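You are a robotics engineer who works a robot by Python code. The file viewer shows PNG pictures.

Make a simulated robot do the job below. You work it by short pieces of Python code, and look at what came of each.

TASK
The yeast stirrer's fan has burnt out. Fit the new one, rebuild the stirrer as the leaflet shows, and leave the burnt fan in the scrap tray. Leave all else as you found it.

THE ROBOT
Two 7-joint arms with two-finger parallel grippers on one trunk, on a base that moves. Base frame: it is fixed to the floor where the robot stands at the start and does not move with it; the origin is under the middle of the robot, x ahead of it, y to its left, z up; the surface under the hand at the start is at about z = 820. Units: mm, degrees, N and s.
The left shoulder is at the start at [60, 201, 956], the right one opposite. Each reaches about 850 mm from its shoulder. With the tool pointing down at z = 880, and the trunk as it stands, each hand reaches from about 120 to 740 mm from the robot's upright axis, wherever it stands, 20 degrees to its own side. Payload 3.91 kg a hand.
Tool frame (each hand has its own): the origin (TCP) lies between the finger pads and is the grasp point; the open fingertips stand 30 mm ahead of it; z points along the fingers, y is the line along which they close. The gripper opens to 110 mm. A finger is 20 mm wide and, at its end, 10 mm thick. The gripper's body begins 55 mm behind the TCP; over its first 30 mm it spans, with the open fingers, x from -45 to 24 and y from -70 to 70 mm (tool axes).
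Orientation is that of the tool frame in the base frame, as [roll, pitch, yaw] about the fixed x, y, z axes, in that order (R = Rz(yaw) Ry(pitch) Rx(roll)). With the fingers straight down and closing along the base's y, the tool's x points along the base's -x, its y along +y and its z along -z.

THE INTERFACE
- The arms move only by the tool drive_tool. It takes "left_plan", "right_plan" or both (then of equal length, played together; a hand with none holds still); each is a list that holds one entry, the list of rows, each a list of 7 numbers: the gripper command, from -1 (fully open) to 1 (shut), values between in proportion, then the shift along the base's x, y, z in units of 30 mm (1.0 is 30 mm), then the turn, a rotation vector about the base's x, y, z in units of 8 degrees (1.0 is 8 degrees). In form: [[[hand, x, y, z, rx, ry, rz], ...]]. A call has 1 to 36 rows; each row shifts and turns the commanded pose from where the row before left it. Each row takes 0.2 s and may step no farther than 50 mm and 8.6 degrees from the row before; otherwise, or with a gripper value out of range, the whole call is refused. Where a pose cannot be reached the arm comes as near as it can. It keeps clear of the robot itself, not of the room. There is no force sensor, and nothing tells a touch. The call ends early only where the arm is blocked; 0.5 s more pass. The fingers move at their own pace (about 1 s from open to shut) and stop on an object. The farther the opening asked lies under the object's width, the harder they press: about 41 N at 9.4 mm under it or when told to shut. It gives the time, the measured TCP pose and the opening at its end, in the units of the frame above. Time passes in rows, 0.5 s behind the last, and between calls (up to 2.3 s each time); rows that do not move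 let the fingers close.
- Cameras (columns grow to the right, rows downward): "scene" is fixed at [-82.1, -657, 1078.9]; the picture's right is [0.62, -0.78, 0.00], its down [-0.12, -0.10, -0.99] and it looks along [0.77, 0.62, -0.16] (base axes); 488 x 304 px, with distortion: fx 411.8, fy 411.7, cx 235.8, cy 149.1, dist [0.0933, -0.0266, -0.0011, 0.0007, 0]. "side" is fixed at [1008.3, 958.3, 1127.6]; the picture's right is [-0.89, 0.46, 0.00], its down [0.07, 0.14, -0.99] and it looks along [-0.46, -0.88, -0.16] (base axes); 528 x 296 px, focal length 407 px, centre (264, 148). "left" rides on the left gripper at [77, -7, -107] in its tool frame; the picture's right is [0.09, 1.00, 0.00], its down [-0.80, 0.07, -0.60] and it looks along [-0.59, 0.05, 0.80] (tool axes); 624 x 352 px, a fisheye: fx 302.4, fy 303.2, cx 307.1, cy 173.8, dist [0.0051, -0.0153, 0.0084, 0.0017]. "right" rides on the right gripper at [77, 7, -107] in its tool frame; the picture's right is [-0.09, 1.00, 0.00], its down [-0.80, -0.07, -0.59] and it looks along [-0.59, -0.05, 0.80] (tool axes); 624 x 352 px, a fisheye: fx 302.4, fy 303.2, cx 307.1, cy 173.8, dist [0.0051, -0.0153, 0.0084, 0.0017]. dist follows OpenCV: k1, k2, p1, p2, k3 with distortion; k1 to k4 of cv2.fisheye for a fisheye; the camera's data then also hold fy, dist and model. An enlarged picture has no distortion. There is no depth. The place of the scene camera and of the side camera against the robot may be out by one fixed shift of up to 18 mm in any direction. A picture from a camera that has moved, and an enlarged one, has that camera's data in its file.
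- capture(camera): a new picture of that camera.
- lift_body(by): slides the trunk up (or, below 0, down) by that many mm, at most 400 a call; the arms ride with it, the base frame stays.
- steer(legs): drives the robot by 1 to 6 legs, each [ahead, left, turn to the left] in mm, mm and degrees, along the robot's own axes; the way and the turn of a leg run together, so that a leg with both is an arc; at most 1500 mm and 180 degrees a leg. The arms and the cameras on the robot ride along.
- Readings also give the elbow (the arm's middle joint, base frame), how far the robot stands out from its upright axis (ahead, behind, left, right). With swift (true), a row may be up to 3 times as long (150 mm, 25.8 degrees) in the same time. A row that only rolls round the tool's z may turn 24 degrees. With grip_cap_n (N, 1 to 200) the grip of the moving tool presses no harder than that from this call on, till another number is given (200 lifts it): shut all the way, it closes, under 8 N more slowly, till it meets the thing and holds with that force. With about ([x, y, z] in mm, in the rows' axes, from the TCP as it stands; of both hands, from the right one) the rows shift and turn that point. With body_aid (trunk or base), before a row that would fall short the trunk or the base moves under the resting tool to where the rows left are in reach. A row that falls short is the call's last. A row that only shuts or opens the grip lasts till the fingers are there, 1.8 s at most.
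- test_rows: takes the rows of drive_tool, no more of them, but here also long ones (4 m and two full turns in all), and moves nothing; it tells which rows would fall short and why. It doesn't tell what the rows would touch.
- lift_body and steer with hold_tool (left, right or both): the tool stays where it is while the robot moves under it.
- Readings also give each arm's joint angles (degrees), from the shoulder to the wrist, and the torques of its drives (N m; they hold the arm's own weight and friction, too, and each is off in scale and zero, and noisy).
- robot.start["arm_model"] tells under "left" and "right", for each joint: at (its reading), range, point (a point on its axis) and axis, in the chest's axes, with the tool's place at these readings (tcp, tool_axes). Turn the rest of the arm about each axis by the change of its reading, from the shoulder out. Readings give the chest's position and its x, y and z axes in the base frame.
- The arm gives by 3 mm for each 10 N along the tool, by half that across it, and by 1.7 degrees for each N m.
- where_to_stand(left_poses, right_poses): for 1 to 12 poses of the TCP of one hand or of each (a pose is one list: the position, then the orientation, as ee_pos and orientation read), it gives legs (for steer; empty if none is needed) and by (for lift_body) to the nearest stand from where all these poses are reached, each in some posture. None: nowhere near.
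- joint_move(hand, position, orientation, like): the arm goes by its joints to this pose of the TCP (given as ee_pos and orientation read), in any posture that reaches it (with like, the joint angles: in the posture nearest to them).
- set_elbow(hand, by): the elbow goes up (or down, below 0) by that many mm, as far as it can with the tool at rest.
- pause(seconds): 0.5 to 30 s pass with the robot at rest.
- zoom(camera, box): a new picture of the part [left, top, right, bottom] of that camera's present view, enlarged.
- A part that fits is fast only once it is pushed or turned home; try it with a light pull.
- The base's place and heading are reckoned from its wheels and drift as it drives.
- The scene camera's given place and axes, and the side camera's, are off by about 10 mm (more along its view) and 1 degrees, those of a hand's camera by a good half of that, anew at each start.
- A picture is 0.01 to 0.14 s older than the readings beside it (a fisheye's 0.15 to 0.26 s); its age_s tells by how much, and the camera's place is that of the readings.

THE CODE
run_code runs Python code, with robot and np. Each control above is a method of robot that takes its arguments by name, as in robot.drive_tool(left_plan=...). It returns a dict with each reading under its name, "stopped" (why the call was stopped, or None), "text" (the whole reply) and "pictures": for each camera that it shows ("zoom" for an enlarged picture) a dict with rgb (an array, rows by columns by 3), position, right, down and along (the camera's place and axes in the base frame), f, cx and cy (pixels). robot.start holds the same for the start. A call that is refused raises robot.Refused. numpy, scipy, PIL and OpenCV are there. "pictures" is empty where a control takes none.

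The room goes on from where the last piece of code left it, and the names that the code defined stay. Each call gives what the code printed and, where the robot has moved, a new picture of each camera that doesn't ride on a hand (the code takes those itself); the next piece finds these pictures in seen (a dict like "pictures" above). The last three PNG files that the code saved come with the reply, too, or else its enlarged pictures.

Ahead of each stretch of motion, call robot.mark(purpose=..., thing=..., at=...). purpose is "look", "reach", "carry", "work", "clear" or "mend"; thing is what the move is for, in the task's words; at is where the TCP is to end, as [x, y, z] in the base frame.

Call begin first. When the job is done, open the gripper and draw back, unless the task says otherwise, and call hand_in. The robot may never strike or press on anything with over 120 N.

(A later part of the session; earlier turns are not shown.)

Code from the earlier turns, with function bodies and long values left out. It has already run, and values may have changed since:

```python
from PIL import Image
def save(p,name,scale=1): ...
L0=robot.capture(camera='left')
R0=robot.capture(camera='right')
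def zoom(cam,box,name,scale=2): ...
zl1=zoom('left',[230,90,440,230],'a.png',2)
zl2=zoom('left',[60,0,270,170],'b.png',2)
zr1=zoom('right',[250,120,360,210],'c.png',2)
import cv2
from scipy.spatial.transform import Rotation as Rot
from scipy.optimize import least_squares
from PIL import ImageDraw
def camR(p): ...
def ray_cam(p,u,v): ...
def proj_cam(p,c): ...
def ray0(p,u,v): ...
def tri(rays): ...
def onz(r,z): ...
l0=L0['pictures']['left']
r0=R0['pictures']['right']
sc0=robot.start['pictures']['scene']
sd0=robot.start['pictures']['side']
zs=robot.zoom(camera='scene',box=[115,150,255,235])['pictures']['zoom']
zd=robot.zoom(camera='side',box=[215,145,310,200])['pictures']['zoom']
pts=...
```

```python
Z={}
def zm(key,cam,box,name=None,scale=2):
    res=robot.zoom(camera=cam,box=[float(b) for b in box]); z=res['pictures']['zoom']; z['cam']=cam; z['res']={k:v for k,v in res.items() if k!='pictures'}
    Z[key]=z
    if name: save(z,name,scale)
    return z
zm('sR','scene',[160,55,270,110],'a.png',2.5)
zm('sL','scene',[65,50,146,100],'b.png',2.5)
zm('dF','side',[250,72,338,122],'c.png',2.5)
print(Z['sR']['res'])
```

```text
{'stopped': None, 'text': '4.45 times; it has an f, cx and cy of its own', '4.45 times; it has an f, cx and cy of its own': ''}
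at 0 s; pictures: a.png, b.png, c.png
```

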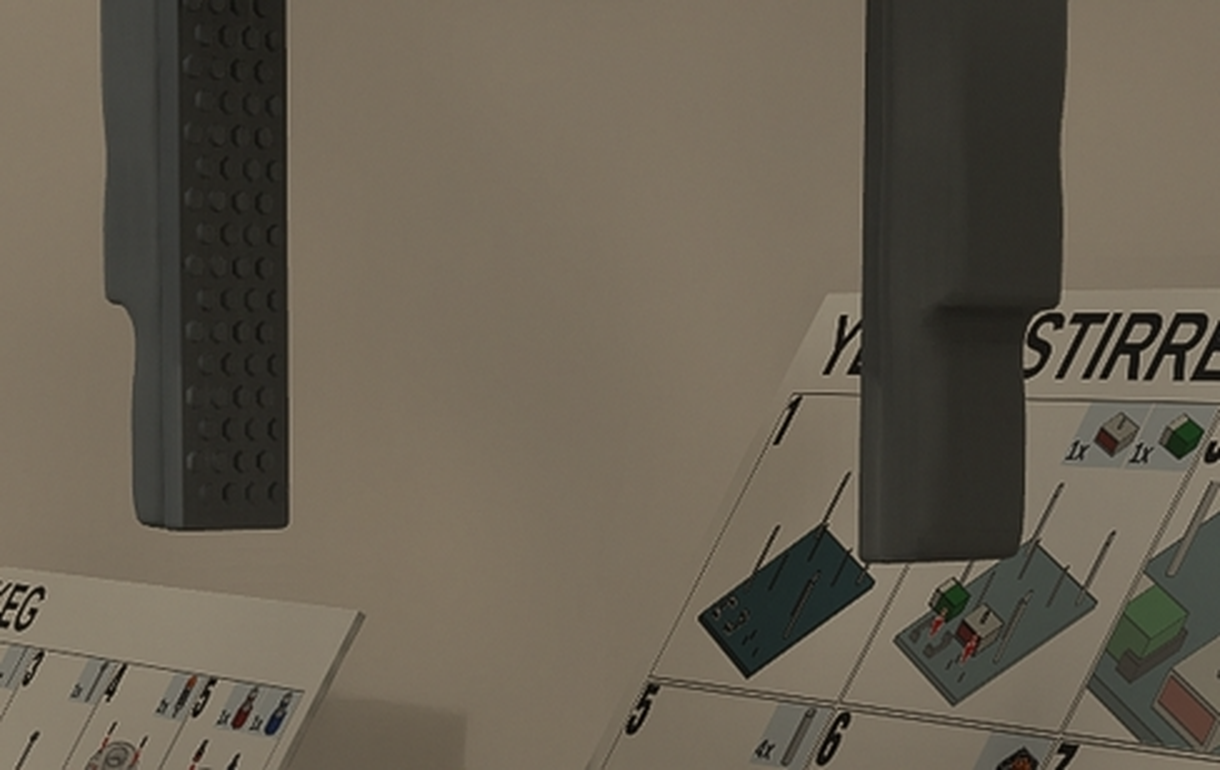

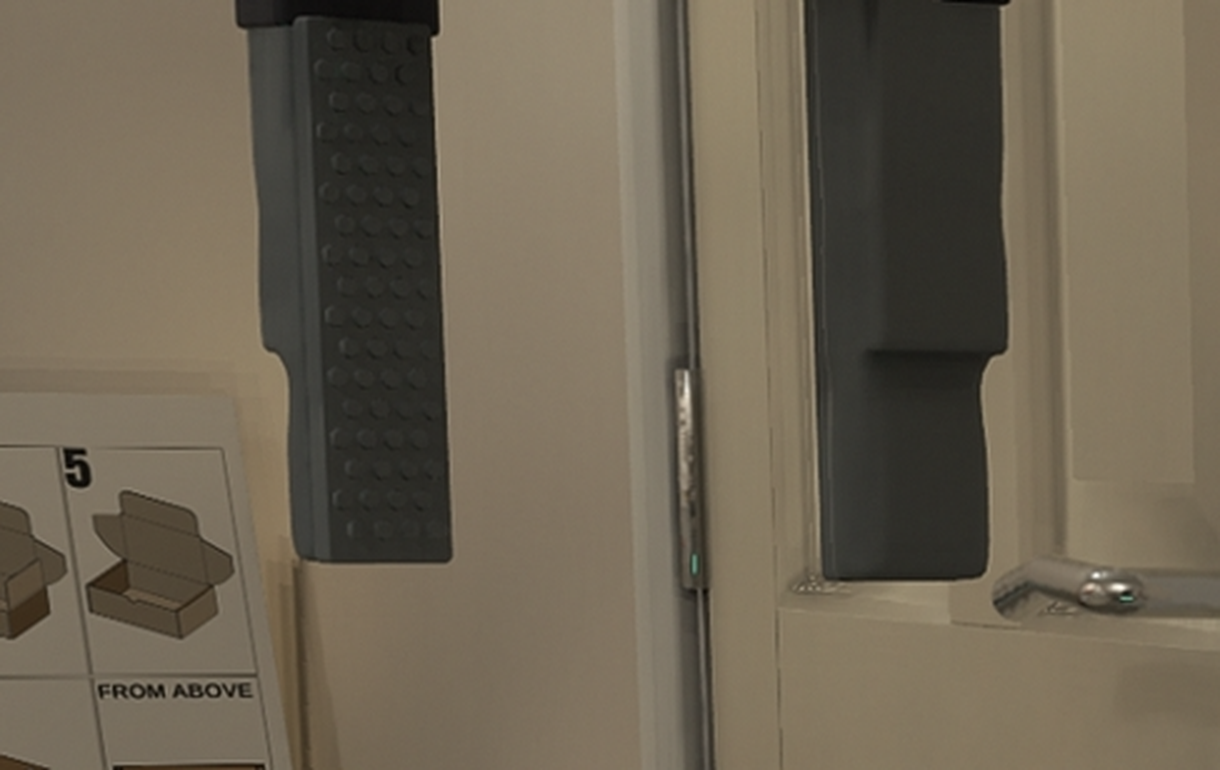

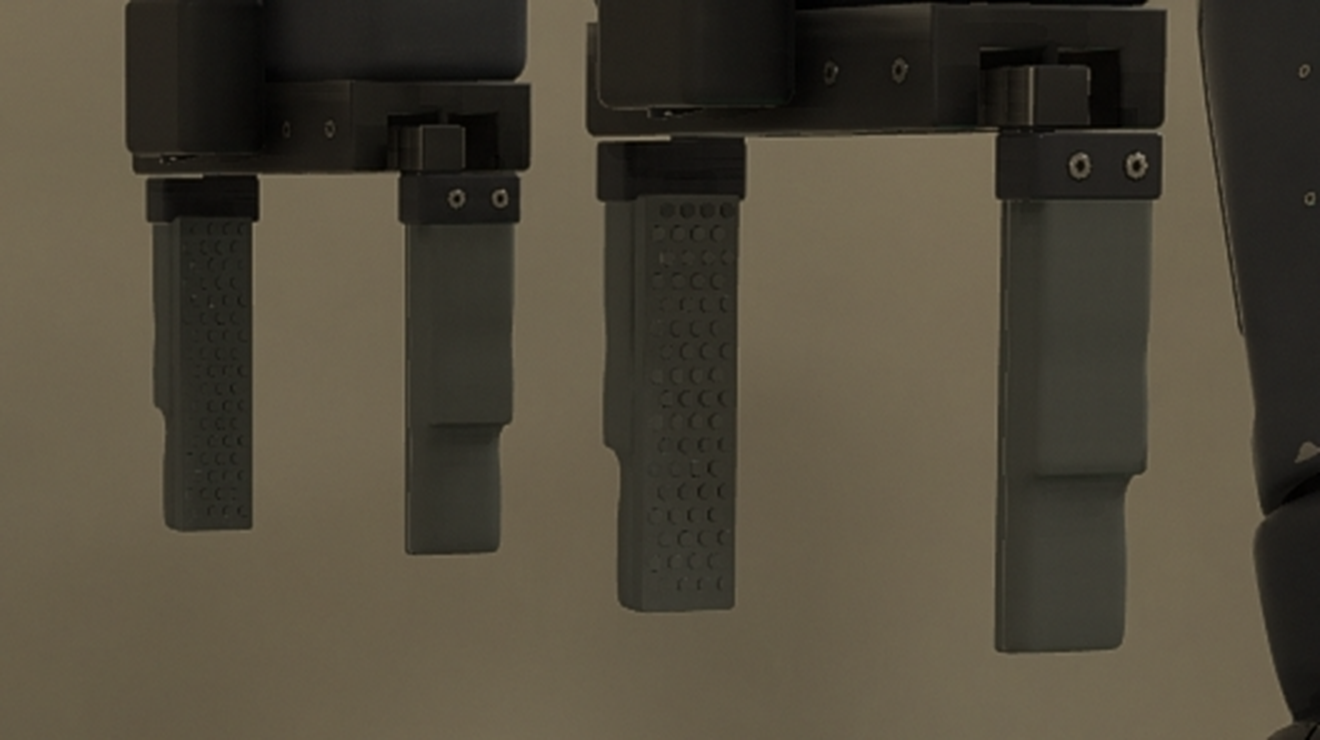

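```python
def sheet(zs,name,scale=1,cols=2):
    ims=[Image.fromarray(np.asarray(z['rgb']).astype(np.uint8)) for z in zs]
    w=max(i.width for i in ims);h=max(i.height for i in ims);rows=(len(ims)+cols-1)//cols
    S=Image.new('RGB',(w*cols,h*rows))
    for k,i in enumerate(ims): S.paste(i,((k%cols)*w,(k//cols)*h))
    if scale!=1: S=S.resize((int(S.width*scale),int(S.height*scale)),Image.LANCZOS)
    S.save(name); print(name,'cell',w,h,'scale',scale)
a=zm('lf1','left',[150,85,240,175]);b=zm('lf2','left',[385,105,475,195])
c=zm('rf1','right',[145,110,235,200]);d=zm('rf2','right',[370,95,460,185])
def bright(z,g=0.6):
    y=dict(z);y['rgb']=(255*(np.asarray(z['rgb'])/255.)**g).astype(np.uint8);return y
sheet([bright(x) for x in (a,b,c,d)],'a.png')
for x in (a,b,c,d): print(x['f'],x['cx'],x['cy'],x['rgb'].shape)
```

```text
a.png cell 624 624 scale 1
1707.4 1009.1 592.6 (624, 624, 3)
1690.9 -445.9 464.4 (624, 624, 3)
1730.7 1045.2 434.0 (624, 624, 3)
1748.0 -368.8 531.3 (624, 624, 3)
at 0 s; pictures: a.png
```

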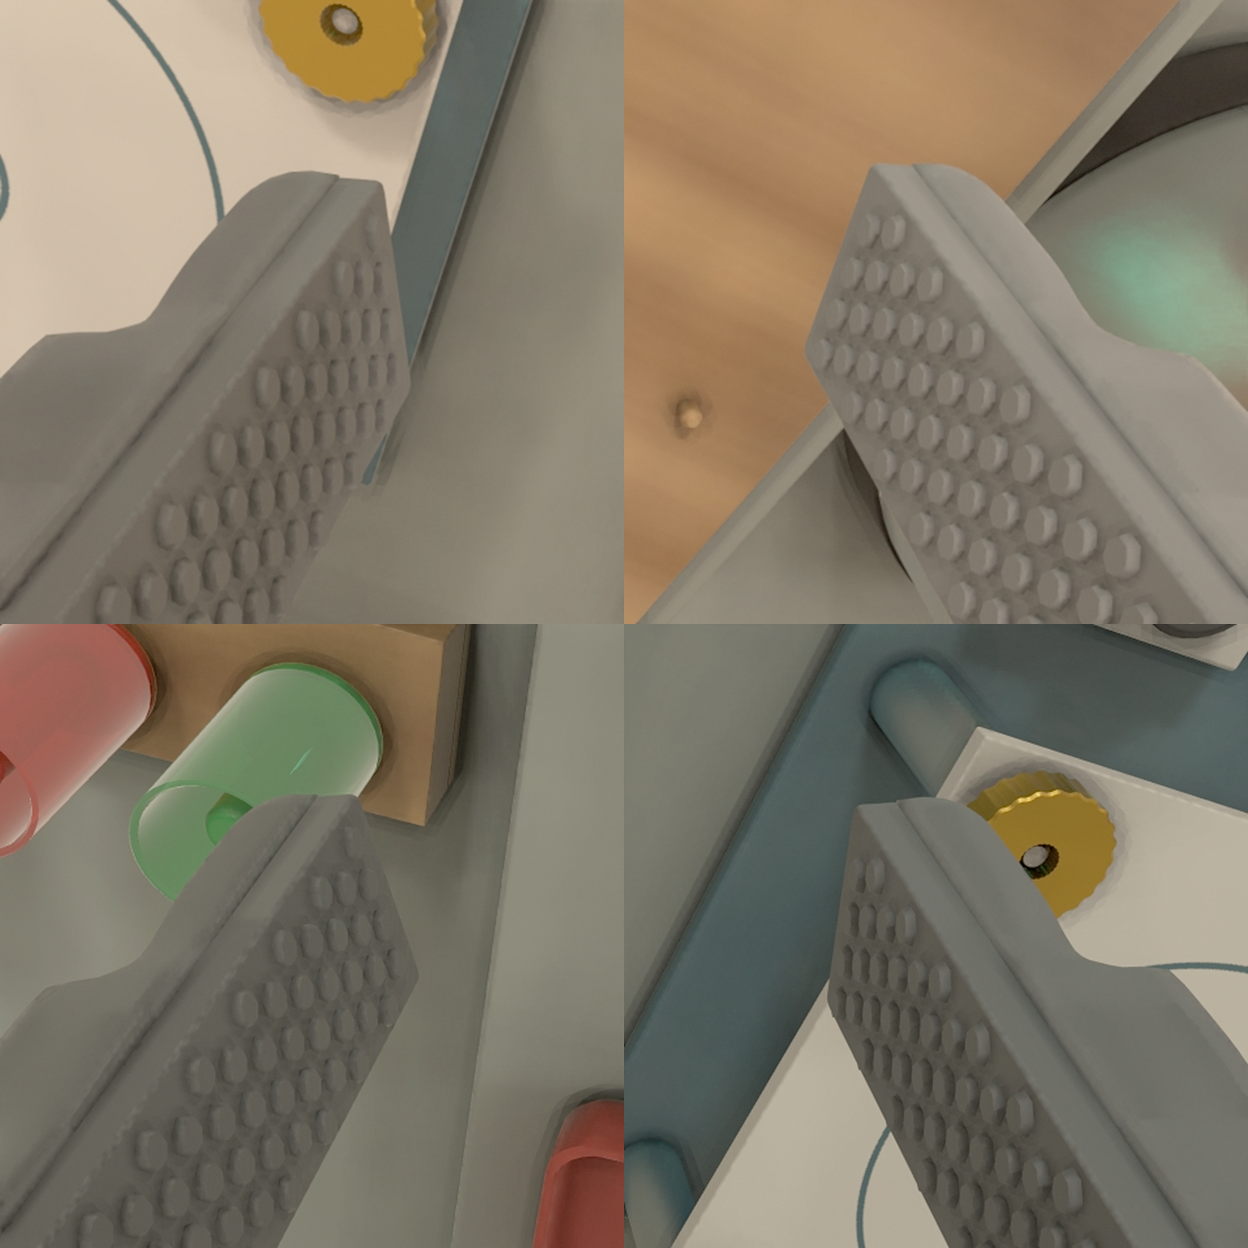

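```python
def Rrpy(o): return Rot.from_euler('xyz',o,degrees=True).as_matrix()
state=dict(robot.start)
def tool(hand,st=None):
    st=st or state
    return np.array(st[hand+'_ee_pos'],float),Rrpy(st[hand+'_orientation']),st[hand+'_grip_width']
for z,c in [(zs,'scene'),(zd,'side'),(zl1,'left'),(zl2,'left'),(zr1,'right'),(l0,'left'),(r0,'right')]: z['cam']=c
CAL={c:np.zeros(6) for c in ['scene','side','left','right']}
def campose(z,cal=None):
    cal=(cal or CAL)[z['cam']]
    if '_R' not in z: z['_R']=camR(z)
    R=z['_R']; return np.array(z['position'],float)+R@cal[3:], R@Rot.from_rotvec(np.radians(cal[:3])).as_matrix()
def ray(z,u,v):
    o,R=campose(z); return o,R@ray_cam(z,u,v)
def proj(z,X,cal=None):
    o,R=campose(z,cal); return proj_cam(z,(np.atleast_2d(X)-o)@R)
FO=[]  # finger obs: z,u,v,(p,R,w),sx,sy
def fo(z,u,v,hand,sx,sy,st=None): FO.append((z,u,v,tool(hand,st),sx,sy))
s=2.5
fo(Z['sR'],183/s,529/s,'right',1,1);fo(Z['sR'],289/s,527/s,'right',-1,1);fo(Z['sR'],861/s,561/s,'right',1,-1)
fo(Z['sL'],330/s,561/s,'left',1,1);fo(Z['sL'],452/s,561/s,'left',-1,1);fo(Z['sL'],823/s,579/s,'left',1,-1)
fo(Z['dF'],181/s,530/s,'right',-1,-1);fo(Z['dF'],252/s,529/s,'right',1,-1);fo(Z['dF'],406/s,553/s,'right',-1,1)
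fo(Z['dF'],640/s,611/s,'left',-1,-1);fo(Z['dF'],734/s,609/s,'left',1,-1);fo(Z['dF'],996/s,652/s,'left',-1,1)
fo(Z['lf1'],382,181,'left',1,-1);fo(Z['lf1'],411,385,'left',-1,-1);fo(Z['lf2'],248,164,'left',1,1);fo(Z['lf2'],180,351,'left',-1,1)
fo(Z['rf1'],358,172,'right',1,-1);fo(Z['rf1'],419,352,'right',-1,-1);fo(Z['rf2'],233,181,'right',1,1);fo(Z['rf2'],202,374,'right',-1,1)
pts['nFR'].append((Z['rf2'],1039-624,861-624)); pts['pFR'].append((Z['rf2'],980-624,733-624)); pts['nFL'].append((Z['lf1'],342,24))
FP=np.array([10.,0,30])
def BA(pts,verbose=True):
    global FP
    keys=list(pts);cams=list(CAL)
    X0=[tri([ray(*a[:3]) for a in pts[k]])[0] for k in keys]
    x0=np.r_[np.concatenate([CAL[c] for c in cams]),FP,np.ravel(X0)]
    def res(x,det=False):
        cal={c:x[6*i:6*i+6] for i,c in enumerate(cams)};fp=x[24:27];r=[];lab=[]
        def e(z,u,v,X,sig=1):
            o,_=campose(z,cal);d=np.linalg.norm(X-o);mm=d/z['f']
            q=(proj(z,X,cal)[0]-[u,v]);return q*mm if det else q*mm/np.hypot(0.2,0.8*mm)/sig
        for z,u,v,(p,R,w),sx,sy in FO:
            r+=list(e(z,u,v,p+R@np.array([sx*fp[0],sy*(w/2+fp[1]),fp[2]])));lab.append(('F',z['cam'],sx,sy))
        for i,k in enumerate(keys):
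            for a in pts[k]: r+=list(e(a[0],a[1],a[2],x[27+3*i:30+3*i],*a[3:]));lab.append((k,a[0]['cam']))
        if det: return lab,np.reshape(r,(-1,2))
        for c in cams:
            r+=list(cal[c][:3]/(1 if c in('scene','side') else .6))+list(cal[c][3:]/(15 if c in('scene','side') else 5))
        r+=list((fp-[10,0,30])/[.5,.5,.7])
        return np.array(r)
    sol=least_squares(res,x0,loss='soft_l1')
    x=sol.x
    for i,c in enumerate(cams): CAL[c]=x[6*i:6*i+6].copy()
    FP=x[24:27].copy();P={k:x[27+3*i:30+3*i] for i,k in enumerate(keys)}
    if verbose:
        print(CAL,FP,sol.cost)
        lab,r=res(x,True)
        for l,q in zip(lab,r):
            if np.hypot(*q)>0.6: print(l,q)
        for k in P: print(k,P[k])
    return P
P=BA(pts)
```

```text
{'scene': array([-0.54,  0.48, -0.65,  2.64, 11.37, -0.48]), 'side': array([ 0.54, -0.45, -0.02,  0.51, 10.65, -3.47]), 'left': array([-0.1 , -0.05,  0.04, -3.23,  2.06,  8.18]), 'right': array([-0.  ,  0.63, -0.66,  2.96, -0.28,  0.05])} [ 9.6   0.9  29.91] 14.684985050712193
('F', 'side', -1, -1) [0.64 0.26]
('nFL', 'right') [0.68 0.11]
('nBR', 'right') [0.72 1.87]
('pFR', 'scene') [-0.15  0.81]
('bFR', 'right') [0.41 0.57]
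('bFL', 'right') [0.33 0.96]
nFR [ 419.01 -142.22  904.63]
nFL [465.67 -23.74 904.04]
nBR [ 537.57 -189.54  904.14]
nBL [584.31 -70.91 903.84]
pFR [ 401.1  -150.63  890.6 ]
pFL [457.88  -5.56 890.71]
bFR [ 344.9  -131.49  827.68]
bFL [403.87  19.25 827.8 ]
fFL [ 490.95 -246.19  844.69]
fBL [ 558.53 -269.5   844.74]
fBR [ 535.24 -337.32  844.39]
at 0 s; pictures: none, as the robot has not moved
```

```python
def cur(cam):
    p=robot.capture(camera=cam)['pictures'][cam];p['cam']=cam;return p
def zat(cam,X,half=40,key=None,base=None):
    b=base or cur(cam);u,v=proj(b,X)[0];H,W=b['rgb'].shape[:2]
    hw=half;hh=half*H/W if cam in('scene','side') else half
    u=min(max(u,hw),W-hw);v=min(max(v,hh),H-hh)
    return zm(key or 'tmp',cam,[u-hw,v-hh,u+hw,v+hh])
def crop(z,X,mm=20,out=400,marks=(),g=0.7,lines=()):
    o,_=campose(z);c=proj(z,X)[0];r=mm*z['f']/np.linalg.norm(np.array(X)-o)
    s=out/(2*r);M=np.array([[s,0,-(c[0]-r)*s+0.5*s-0.5],[0,s,-(c[1]-r)*s+0.5*s-0.5]])
    im=cv2.warpAffine(np.asarray(z['rgb']).astype(np.uint8),M,(out,out),flags=cv2.INTER_CUBIC)
    im=Image.fromarray((255*(im/255.)**g).astype(np.uint8));d=ImageDraw.Draw(im)
    f=lambda Y:(proj(z,Y)-(c-r))*s-0.5
    for Y in marks:
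        for q in f(Y): d.line([q[0]-4,q[1],q[0]+4,q[1]],fill=(0,255,255));d.line([q[0],q[1]-4,q[0],q[1]+4],fill=(0,255,255))
    for Ln in lines: d.line([tuple(q) for q in f(Ln)],fill=(255,0,255))
    return {'rgb':np.array(im),'z':z,'org':c-r,'s':s}
def back(cr,u,v): return (cr['z'],cr['org'][0]+u/cr['s'],cr['org'][1]+v/cr['s'])
def circ(C,r,n=48,R=np.eye(3)):
    t=np.linspace(0,2*np.pi,n+1);return np.array(C)+np.c_[r*np.cos(t),r*np.sin(t),0*t]@R.T
B={c:cur(c) for c in CAL}
NZ={};cs=[]
for cam in ['scene','side','left','right']:
    for k in ['nFR','nFL','nBR','nBL']:
        z=zat(cam,P[k],40 if cam in('scene','side') else 35,base=B[cam]);NZ[cam,k]=z
        cs.append(crop(z,P[k],20,320,marks=[P[k]]))
sheet(cs,'a.png',cols=4)
```

```text
a.png cell 320 320 scale 1
at 0 s; pictures: a.png
```

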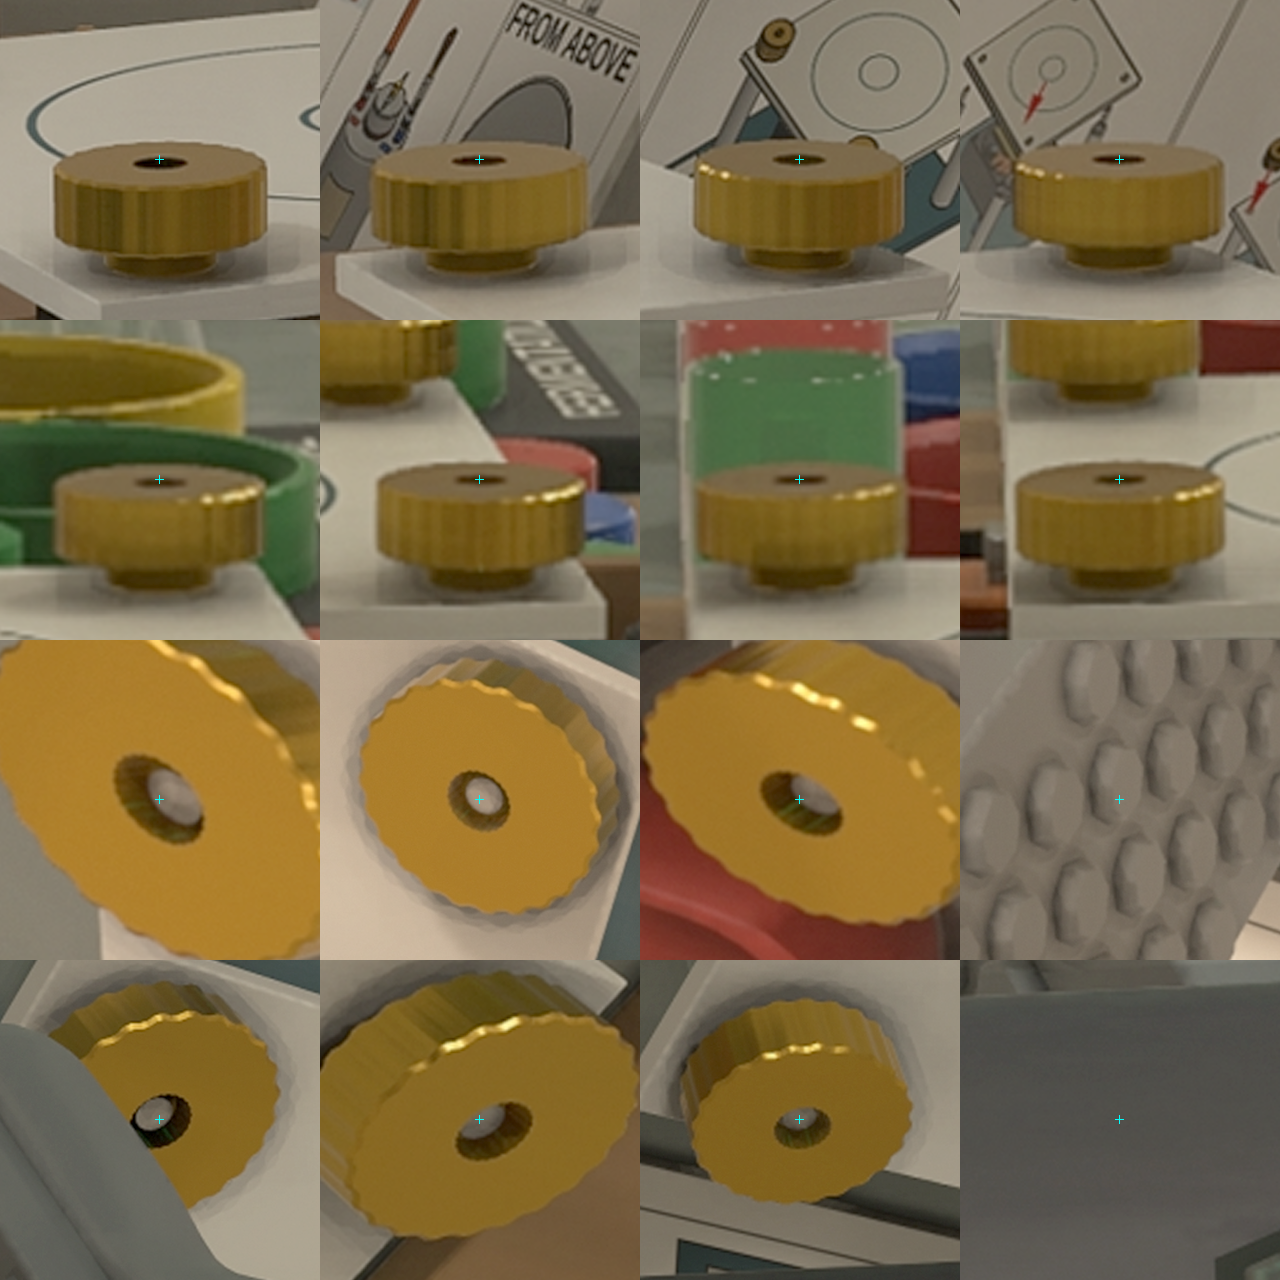

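```python
obs={('scene','nFR'):(160,163),('scene','nFL'):(159,160),('scene','nBR'):(159,159.5),('scene','nBL'):(159,159),
('side','nFR'):(160,163),('side','nFL'):(161,160),('side','nBR'):(161,162),('side','nBL'):(160,160),
('left','nFR'):(159,159),('left','nFL'):(159,161),('left','nBR'):(162,163),
('right','nFR'):(161,161),('right','nFL'):(174,171),('right','nBR'):(163,167)}
i=0;new={k:[] for k in ['nFR','nFL','nBR','nBL']}
for cam in ['scene','side','left','right']:
    for k in ['nFR','nFL','nBR','nBL']:
        if (cam,k) in obs: new[k].append(back(cs[i],*obs[cam,k]))
        i+=1
pts.update(new)
P=BA(pts)
zm('sP','scene',[60,150,170,205],'a.png',2.5)
zm('dP','side',[205,185,295,240],'b.png',2.5)
zm('sH','scene',[135,180,410,275],'c.png',2.5)
```

```text
{'scene': array([-0.52,  0.57, -0.67,  1.94, 11.85, -2.81]), 'side': array([ 0.53, -0.45,  0.03,  0.39, 10.33, -4.59]), 'left': array([-0.01, -0.16,  0.07, -2.94,  2.31,  8.13]), 'right': array([ 0.16,  0.33, -0.79,  3.92,  0.14,  0.07])} [ 9.59  0.94 29.92] 14.365003082050125
('F', 'side', -1, -1) [0.58 0.31]
('pFR', 'scene') [-0.06  1.1 ]
('pFL', 'left') [-0.46  0.43]
('bFR', 'right') [0.83 0.52]
('bFL', 'right') [1.55 1.63]
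nFR [ 418.53 -143.05  904.14]
nFL [465.54 -24.15 903.93]
nBR [ 537.48 -190.21  903.98]
nBL [584.34 -71.51 903.78]
pFR [ 400.57 -151.5   890.08]
pFL [457.72  -5.99 890.45]
bFR [ 344.2  -132.21  827.27]
bFL [403.58  18.76 827.36]
fFL [ 490.3  -247.31  844.29]
fBL [ 557.88 -270.71  844.12]
fBR [ 534.5  -338.49  844.16]
at 0 s; pictures: a.png, b.png, c.png
```

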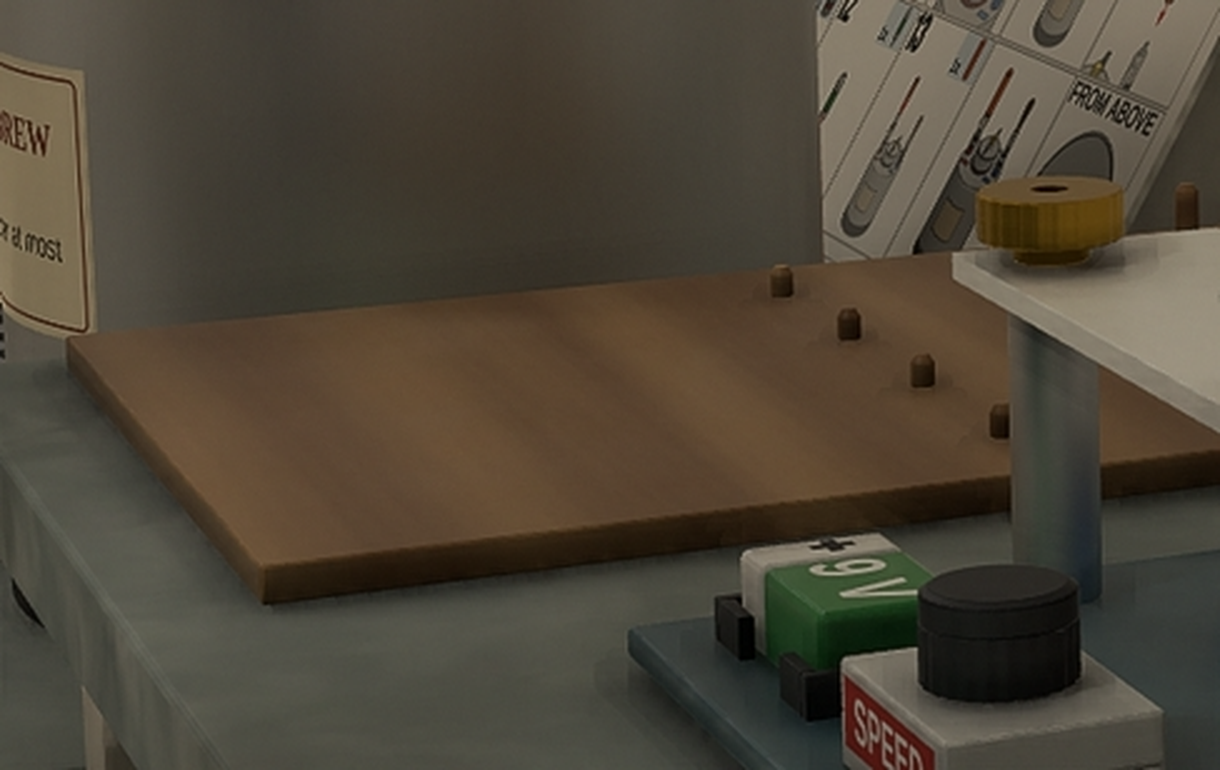

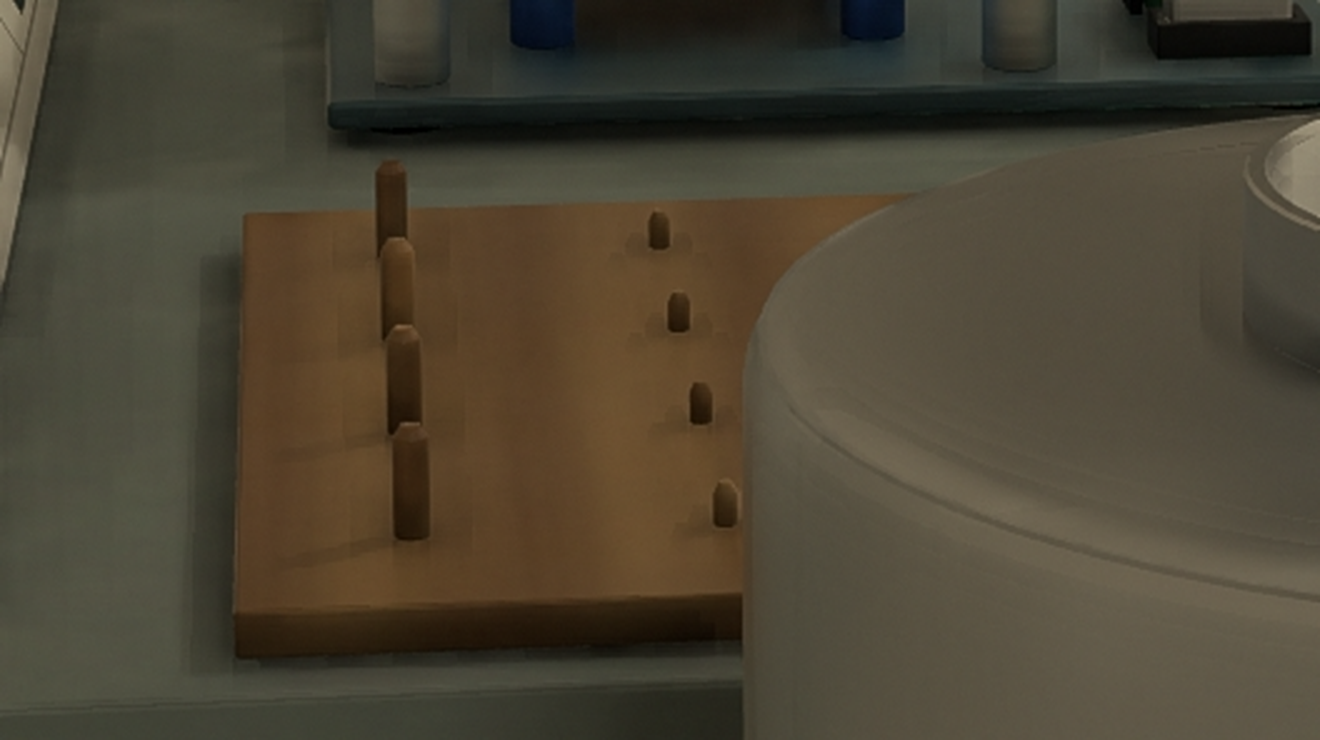

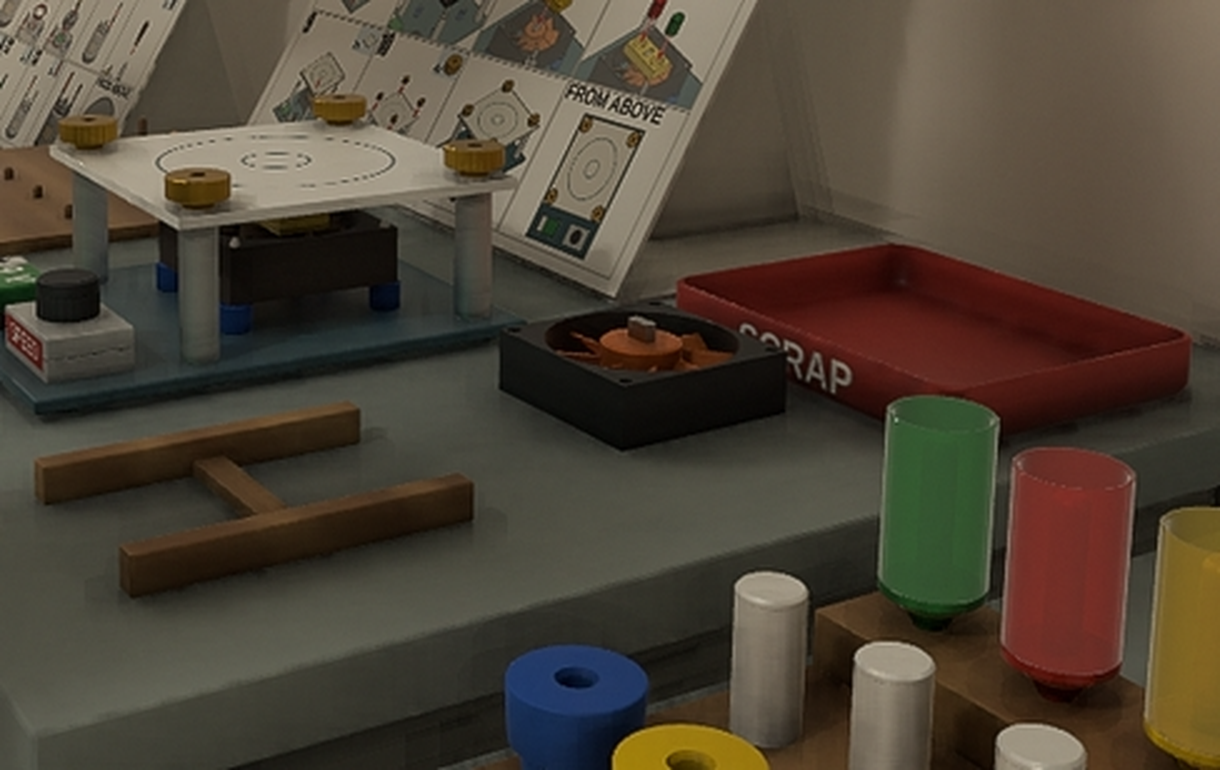

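```python
s=2.5
add={'pg1':[(Z['sP'],1000/s,406/s),(zl1,398/2,423/2)],
'pg2':[(Z['sP'],922/s,355/s),(zl1,595/2,511/2)],
'pg3':[(Z['sP'],849/s,310/s),(zl1,775/2,590/2)],
'pg4':[(Z['sP'],781/s,266/s),(zl1,950/2,665/2)],
'pm1':[(Z['dP'],659/s,211/s),(zl1,309/2,595/2)],
'pm4':[(Z['dP'],725/s,481/s),(zl1,831/2,808/2)],
'pt2':[(Z['dP'],397/s,239/s),(zl1,411/2,830/2)],
'pt3':[(Z['dP'],403/s,326/s),(zl1,580/2,895/2)],
'wBR':[(Z['dP'],244/s,214/s),(zl1,91/2,755/2)],
'wFR':[(Z['sP'],264/s,568/s),(l0,666/2,1/2,3),(r0,1112/2,167/2,3)],
'wFL':[(Z['sP'],67/s,338/s),(l0,947/2,179/2,3)],
}
pts.update(add)
pts['fFR']=[(zr1,380/2,396/2),(Z['sH'],627/s,380/s)]
pts['fFL'].append((Z['sH'],514/s,329/s))
for k in ['bFR','bFL']: pts[k]=[a if a[0] is not r0 else a+(4,) for a in pts[k]]
P=BA(pts)
N=np.array([P[k] for k in ['nFR','nFL','nBR','nBL']]);C0=N.mean(0)
ex=(N[2]+N[3]-N[0]-N[1])/2;ey=(N[1]+N[3]-N[0]-N[2])/2
yaw=np.degrees((np.arctan2(ex[1],ex[0])+np.arctan2(-ey[0],ey[1]))/2);print(C0,yaw,np.linalg.norm(ex),np.linalg.norm(ey))
RS=Rrpy([0,0,yaw]);CS=np.r_[C0[:2],0]
S2B=lambda q:CS+np.array(q,float)@RS.T
B2S=lambda X:(np.array(X,float)-CS)@RS
for k in P: print(k,B2S(P[k]))
zH=Z['sH']
for n,(u,v,z) in {'H1 front bottom':(44,505,819.3),'H1 back bottom':(360,441,819.3),'H2 front bottom':(132,598,819.3),'H2 back bottom':(473,519,819.3),'table corner':(35,740,819.3),'table right edge':(800,550,819.3),'leaflet corner':(615,298,819.3),'tray FL':(678,281,844),'tray BL':(892,244,844),'tray BR':(1190,338,844),'tray FR':(985,397,844)}.items():
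    X=onz(ray(zH,u/s,v/s),z);print(n,X,B2S(X))
print('H top',tri([ray(zH,360/s,408/s),ray(r0,680/2,187/2)]), tri([ray(zH,473/s,481/s),ray(r0,553/2,149/2)]))
for u,v in [(930,0),(1110,150)]: print('table front',B2S(onz(ray(r0,u/2,v/2),819.3)))
```

```text
{'scene': array([-0.52,  0.58, -0.67,  1.8 , 11.97, -2.96]), 'side': array([ 0.55, -0.45, -0.  ,  0.38, 10.8 , -4.45]), 'left': array([-0.07, -0.14,  0.1 , -2.99,  2.16,  7.87]), 'right': array([ 0.15,  0.3 , -0.82,  4.04,  0.12, -0.14])} [ 9.61  1.01 29.92] 15.292474314798323
('F', 'side', -1, -1) [0.57 0.26]
('pFR', 'scene') [-0.05  1.17]
('bFR', 'right') [1.1  0.68]
('bFL', 'right') [1.85 1.9 ]
('wFR', 'right') [2.26 0.24]
('wFL', 'left') [ 0.97 -0.84]
nFR [ 418.53 -143.06  904.1 ]
nFL [465.57 -24.15 903.9 ]
nBR [ 537.51 -190.25  904.  ]
nBL [584.34 -71.51 903.74]
pFR [ 400.57 -151.51  889.99]
pFL [457.76  -5.94 890.44]
bFR [ 344.3  -132.04  827.27]
bFL [403.71  18.97 827.44]
fFL [ 490.35 -247.36  844.3 ]
fBL [ 558.03 -270.83  844.07]
fBR [ 534.69 -338.68  844.06]
pg1 [541.14  80.14 832.96]
pg2 [560.31 128.58 833.01]
pg3 [578.51 176.01 833.04]
pg4 [597.12 224.92 833.25]
pm1 [589.61  61.43 833.64]
pm4 [645.81 205.56 833.16]
pt2 [654.63  91.55 844.53]
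pt3 [673.57 139.56 844.53]
wBR [650.7    4.36 826.47]
wFR [385.95 106.1  826.2 ]
wFL [465.95 312.1  825.2 ]
fFR [ 466.82 -314.96  844.63]
[ 501.49 -107.24  903.94] -21.62087568388008 127.9295990591524 127.76043101616295
nFR [-63.93 -63.87 904.1 ]
nFL [-64.    64.01 903.9 ]
nBR [ 64.07 -63.89 904.  ]
nBL [ 63.86  63.75 903.74]
pFR [-77.5  -78.34 889.99]
pFL [-77.98  78.06 890.44]
bFR [-137.    -80.97  827.27]
bFL [-137.4    81.3   827.44]
fFL [  41.28 -134.36  844.3 ]
fBL [ 112.84 -131.25  844.07]
fBR [ 116.14 -202.92  844.06]
pg1 [-32.18 188.8  832.96]
pg2 [-32.21 240.91 833.01]
pg3 [-32.77 291.71 833.04]
pg4 [-33.49 344.03 833.25]
pm1 [ 19.77 189.27 833.64]
pm4 [ 18.91 343.97 833.16]
pt2 [ 69.12 241.23 844.53]
pt3 [ 69.04 292.85 844.53]
wBR [ 97.59 158.73 826.47]
wFR [-186.01  155.76  826.2 ]
wFL [-187.55  376.74  825.2 ]
fFR [  44.31 -205.88  844.63]
H1 front bottom [ 295.83 -194.68  819.3 ] [-158.97 -157.06  819.3 ]
H1 back bottom [ 408.61 -237.12  819.3 ] [ -38.49 -154.96  819.3 ]
H2 front bottom [ 267.17 -269.36  819.3 ] [-158.1  -237.04  819.3 ]
H2 back bottom [ 378.84 -312.28  819.3 ] [ -38.47 -235.8   819.3 ]
table corner [ 196.32 -310.91  819.3 ] [-208.65 -301.78  819.3 ]
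table right edge [ 426.51 -407.71  819.3 ] [  41.   -306.95  819.3 ]
leaflet corner [ 625.34 -207.97  819.3 ] [152.25 -48.   819.3 ]
tray FL [ 594.6  -259.88  844.  ] [ 142.8  -107.59  844.  ]
tray BL [ 715.85 -304.28  844.  ] [ 271.88 -104.19  844.  ]
tray BR [ 657.77 -458.59  844.  ] [ 274.75 -269.04  844.  ]
tray FR [ 536.97 -422.79  844.  ] [ 149.25 -280.27  844.  ]
H top (array([ 406.23, -239.12,  833.17]), [0.04, 0.04]) (array([ 376.36, -313.71,  833.67]), [0.15, 0.15])
table front [-211.19  -51.53  819.3 ]
table front [-195.6   148.88  819.3 ]
at 0 s; pictures: none, as the robot has not moved
```

```python
def tbox(p,R,xr,yr,zr):
    c=np.array([[x,y,z] for x in xr for y in yr for z in zr],float)@R.T+p
    E=[(0,1),(2,3),(4,5),(6,7),(0,2),(1,3),(4,6),(5,7),(0,4),(1,5),(2,6),(3,7)]
    return [c[list(e)] for e in E]
p,R,w=tool('left')
z1=zat('side',p+[0,0,110],75,base=B['side']);z2=zat('scene',p+[0,0,60],85,base=B['scene'])
L=tbox(p,R,(-24,24),(-70,70),(-55,-85))
c1=crop(z1,p+[0,0,110],150,900,lines=L,g=0.5);c2=crop(z2,p+[0,0,70],120,900,lines=L,g=0.5)
sheet([c1],'a.png',cols=1);sheet([c2],'b.png',cols=1)
z3=zat('side',p+[0,0,60],42,base=B['side']);sheet([crop(z3,p+[0,0,70],90,1000,lines=L,g=0.5)],'c.png',cols=1)
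```

```text
a.png cell 900 900 scale 1
b.png cell 900 900 scale 1
c.png cell 1000 1000 scale 1
at 0 s; pictures: a.png, b.png, c.png
```

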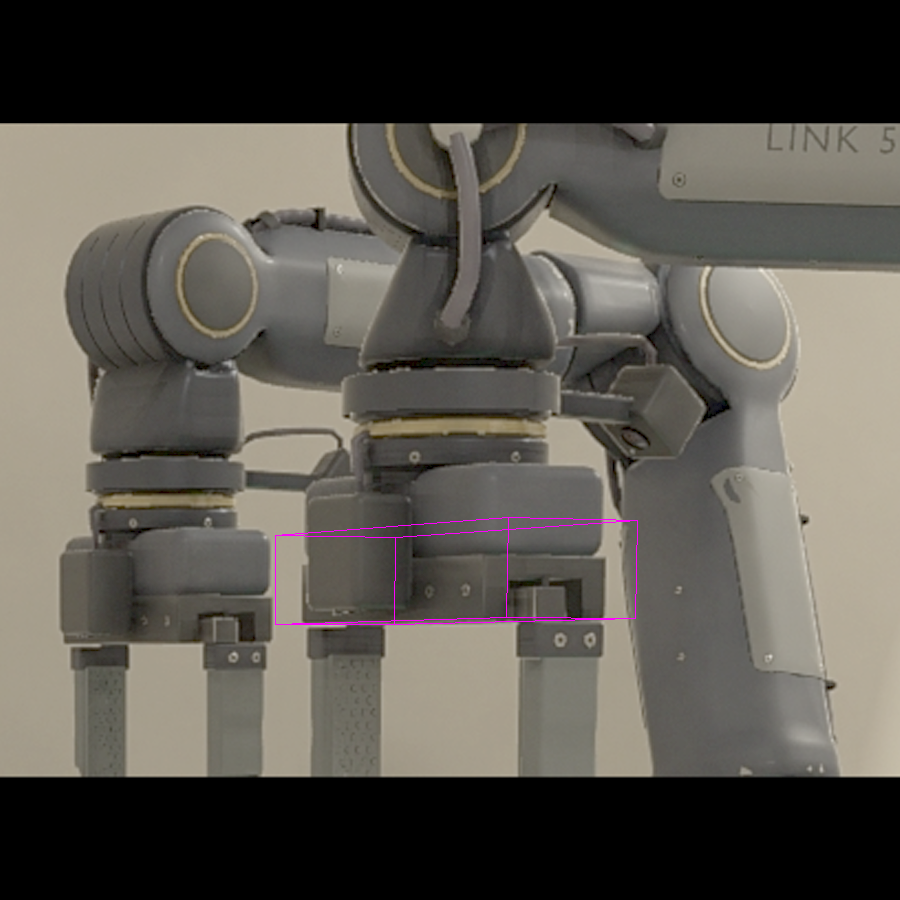

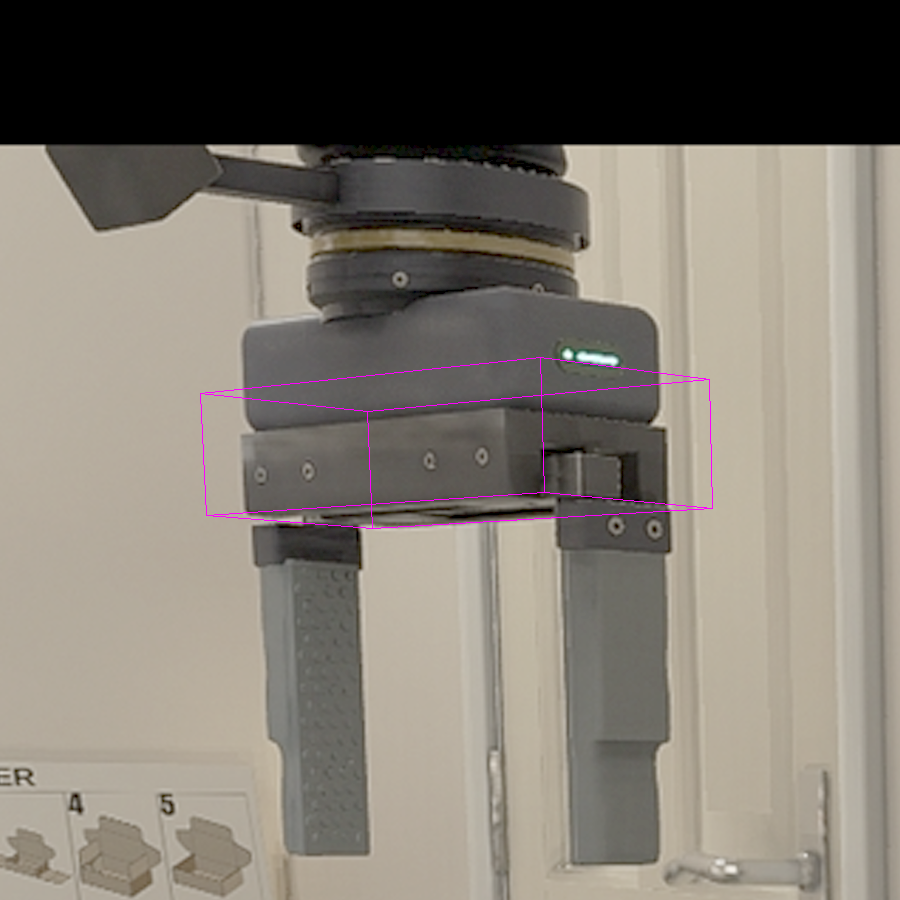

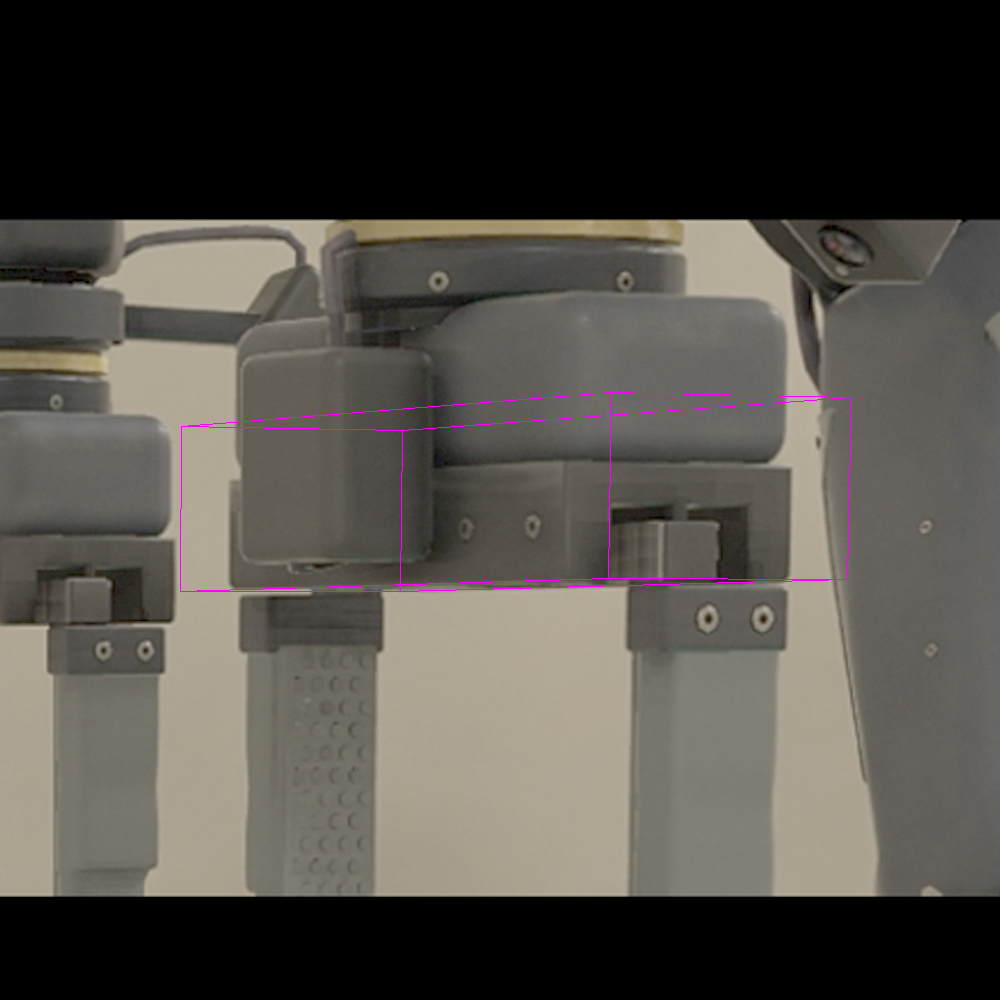

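```python
from scipy.interpolate import PchipInterpolator
def Rdown(yawS=0.):  # fingers down, camera toward -x of the stirrer frame turned by yawS
    return Rrpy([0,0,yaw+yawS])@np.diag([-1.,1,-1])
def Rlevel(side):    # fingers along +xS, camera to +yS (side=1) or -yS
    x=np.array([0,side,0.]);z=np.array([1.,0,0]);return RS@np.c_[x,np.cross(z,x),z]
def rpy(R): return Rot.from_matrix(R).as_euler('xyz',degrees=True)
def gcmd(w): return float(np.clip(1-2*w/110.,-1,1))
CMD={h:[tool(h)[0],tool(h)[1],-1.0] for h in('left','right')}
def path(hand,wps,v=36.,wv=7.,n=None,start=None,blend=None):
    """wps: list of (pos,R,grip); returns list of absolute (pos,R,grip) per row, corners rounded, ends eased"""
    p0,R0,g0=start or CMD[hand]
    Ps=[np.array(p0,float)];Rs=[Rot.from_matrix(R0)];G=[g0]
    for p,R,g in wps:
        Ps.append(Ps[-1] if p is None else np.array(p,float));Rs.append(Rs[-1] if R is None else Rot.from_matrix(R));G.append(G[-1] if g is None else g)
    seg=[max(np.linalg.norm(Ps[i+1]-Ps[i])/v,np.degrees((Rs[i+1]*Rs[i].inv()).magnitude())/wv,1e-3) for i in range(len(wps))]
    T=np.r_[0,np.cumsum(seg)];tot=T[-1]
    if n is None: n=max(1,int(np.ceil(tot+(1 if tot>1 else 0))))
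    wts=np.ones(n)
    if n>=3: wts[0]=wts[-1]=0.5
    ts=np.cumsum(wts)/wts.sum()*tot
    out=[]
    for t in ts:
        i=min(np.searchsorted(T,t-1e-9)-1,len(seg)-1);i=max(i,0);a=(t-T[i])/seg[i]
        Rr=Rot.from_rotvec((Rs[i+1]*Rs[i].inv()).as_rotvec()*a)*Rs[i]
        out.append((Ps[i]+(Ps[i+1]-Ps[i])*a,Rr.as_matrix(),G[i+1]))
    return out
def torows(hand,poses,start=None):
    p,R,g=start or CMD[hand];rows=[]
    for q,Q,gg in poses:
        rv=np.degrees(Rot.from_matrix(Q@R.T).as_rotvec())
        rows.append([float(gg)]+[float(a) for a in (q-p)/30.]+[float(a) for a in rv/8.]);p,R=q,Q
    return rows
def test(hand,poses):
    r=robot.test_rows(**{hand+'_plan':[torows(hand,poses)]});print(r['text'])
for side in(1,-1):
    for h in('left','right'):
        r=robot.where_to_stand(**{h+'_poses':[list(S2B([-83,10,888]))+list(rpy(Rlevel(side))),list(S2B([-120,10,888]))+list(rpy(Rlevel(side))),list(S2B([-83,10,940]))+list(rpy(Rlevel(side)))]})
        print(side,h,r['text'])
for side in(1,-1):
    test('left',[(S2B([-100,200,960]),Rdown(),0),(S2B([-120,60,960]),Rlevel(side),0),(S2B([-120,10,888]),Rlevel(side),0),(S2B([-83,10,888]),Rlevel(side),0),(S2B([-83,10,940]),Rlevel(side),0)])
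```

```text
1 left legs: []
by: 0.0
1 right legs: []
by: 0.0
-1 left legs: []
by: 0.0
-1 right legs: []
by: 0.0
every row is in reach
every row is in reach
at 0 s; pictures: scene, side
```

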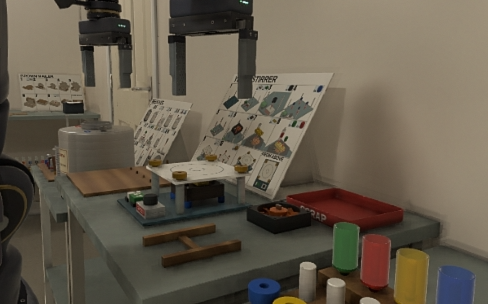

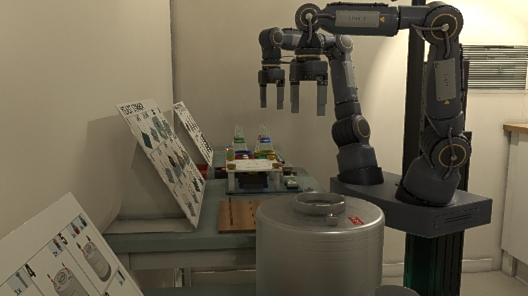

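```python
LOG=[]
def upd(r):
    global state
    for k,v in r.items():
        if k not in('pictures','text'): state[k]=v
    state=dict(state)
def drive(left=None,right=None,quiet=False,**kw):
    pl={'left':left,'right':right};pl={h:list(p) for h,p in pl.items() if p}
    n=max(len(p) for p in pl.values())
    for h in pl: pl[h]+= [pl[h][-1]]*(n-len(pl[h]))
    global state
    state=dict(state)
    r=robot.drive_tool(**{h+'_plan':[torows(h,p)] for h,p in pl.items()},**kw);upd(r);LOG.append(r['text'])
    for h,p in pl.items():
        CMD[h]=list(p[-1]);q,Q,w=tool(h)
        e=q-CMD[h][0];er=np.degrees(Rot.from_matrix(Q@CMD[h][1].T).as_rotvec())
        if not quiet: print(h,'t',state['time_s'],'S',B2S(q),'errS',e@RS,'rotS',er@RS,'w',w,'\n  q',state[h+'_joint angles'],'tq',state[h+'_joint torques'])
    if r['stopped']: print('STOPPED',r['stopped'],r['text'])
    return r
def mark(purpose,thing,at): robot.mark(purpose=purpose,thing=thing,at=[float(round(a,1)) for a in at])
ZN=923.0
nut={k:np.r_[P[k][:2],ZN] for k in['nFL','nBL','nFR','nBR']}
mark('reach','front left nut',nut['nFL'])
r=drive(left=path('left',[(nut['nFL']+[0,0,60],Rdown(),gcmd(48)),(nut['nFL']+[0,0,22],None,None)]))
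print(r['text'])
def look(cams,X,mm=30,out=420,marks=(),lines=(),name='a.png',half=None,cols=None,g=0.7):
    cs=[]
    for c in cams:
        b=cur(c);o,_=campose(b);hf=half or max(mm*1.25*b['f']/np.linalg.norm(o-X),40 if c in('scene','side') else 35)
        z=zat(c,X,hf,base=b);z['st']=dict(state);cs.append(crop(z,X,mm,out,marks=marks,lines=lines,g=g))
    if name: sheet(cs,name,cols=cols or min(len(cs),3))
    return cs
def ftips(hand):
    p,R,w=tool(hand);return np.array([[sx*FP[0],sy*(w/2+FP[1]),FP[2]] for sx in(1,-1) for sy in(1,-1)])@R.T+p
cs=look(['left','scene','side','right'],P['nFL']+[0,0,5],36,600,marks=[P['nFL'],ftips('left')],cols=2)
```

```text
left t 2.5 S [-64.41  64.02 946.7 ] errS [-0.4  0.   1.7] rotS [-0.3   0.   -0.08] w 48.6 
  q [-30.1, 40.2, 7.0, 78.9, -21.2, 74.4, 22.5] tq [-4.15, -12.93, 1.98, -5.59, 0.08, -0.05, 0.01]
time_s: 2.5
left_ee_pos: [465.2, -24.0, 946.7]
left_orientation: [-179.7, 0.0, 158.3]
left_grip_width: 48.6
left_joint angles: [-30.1, 40.2, 7.0, 78.9, -21.2, 74.4, 22.5]
left_joint torques: [-4.15, -12.93, 1.98, -5.59, 0.08, -0.05, 0.01]
left_elbow: [248.0, 186.3, 1235.2]
right_ee_pos: [347.0, -278.6, 1073.4]
right_orientation: [180.0, -0.1, 180.0]
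right_grip_width: 109.9
right_joint angles: [-12.8, -3.9, -4.8, 95.2, -20.1, 91.6, 8.0]
right_joint torques: [-2.37, -3.24, 2.43, -8.88, 0.01, -0.02, -0.03]
right_elbow: [38.3, -322.2, 1273.4]
left joints allow a turn about the tool's z of: [220.0, -200.0]
trunk travel left (down, up): [-400.0, 190.0]
robot x, y, heading: [-1.2, -2.0, 0.0]
stands out: [519.0, 287.0, 296.0, 388.0]
chest position: [2.2, -1.0, 955.8]
chest axes: [[1.0, 0.0, -0.0015], [0.0, 1.0, 0.0007], [0.0015, -0.0007, 1.0]]
a.png cell 600 600 scale 1
at 3 s; pictures: scene, side, a.png
```

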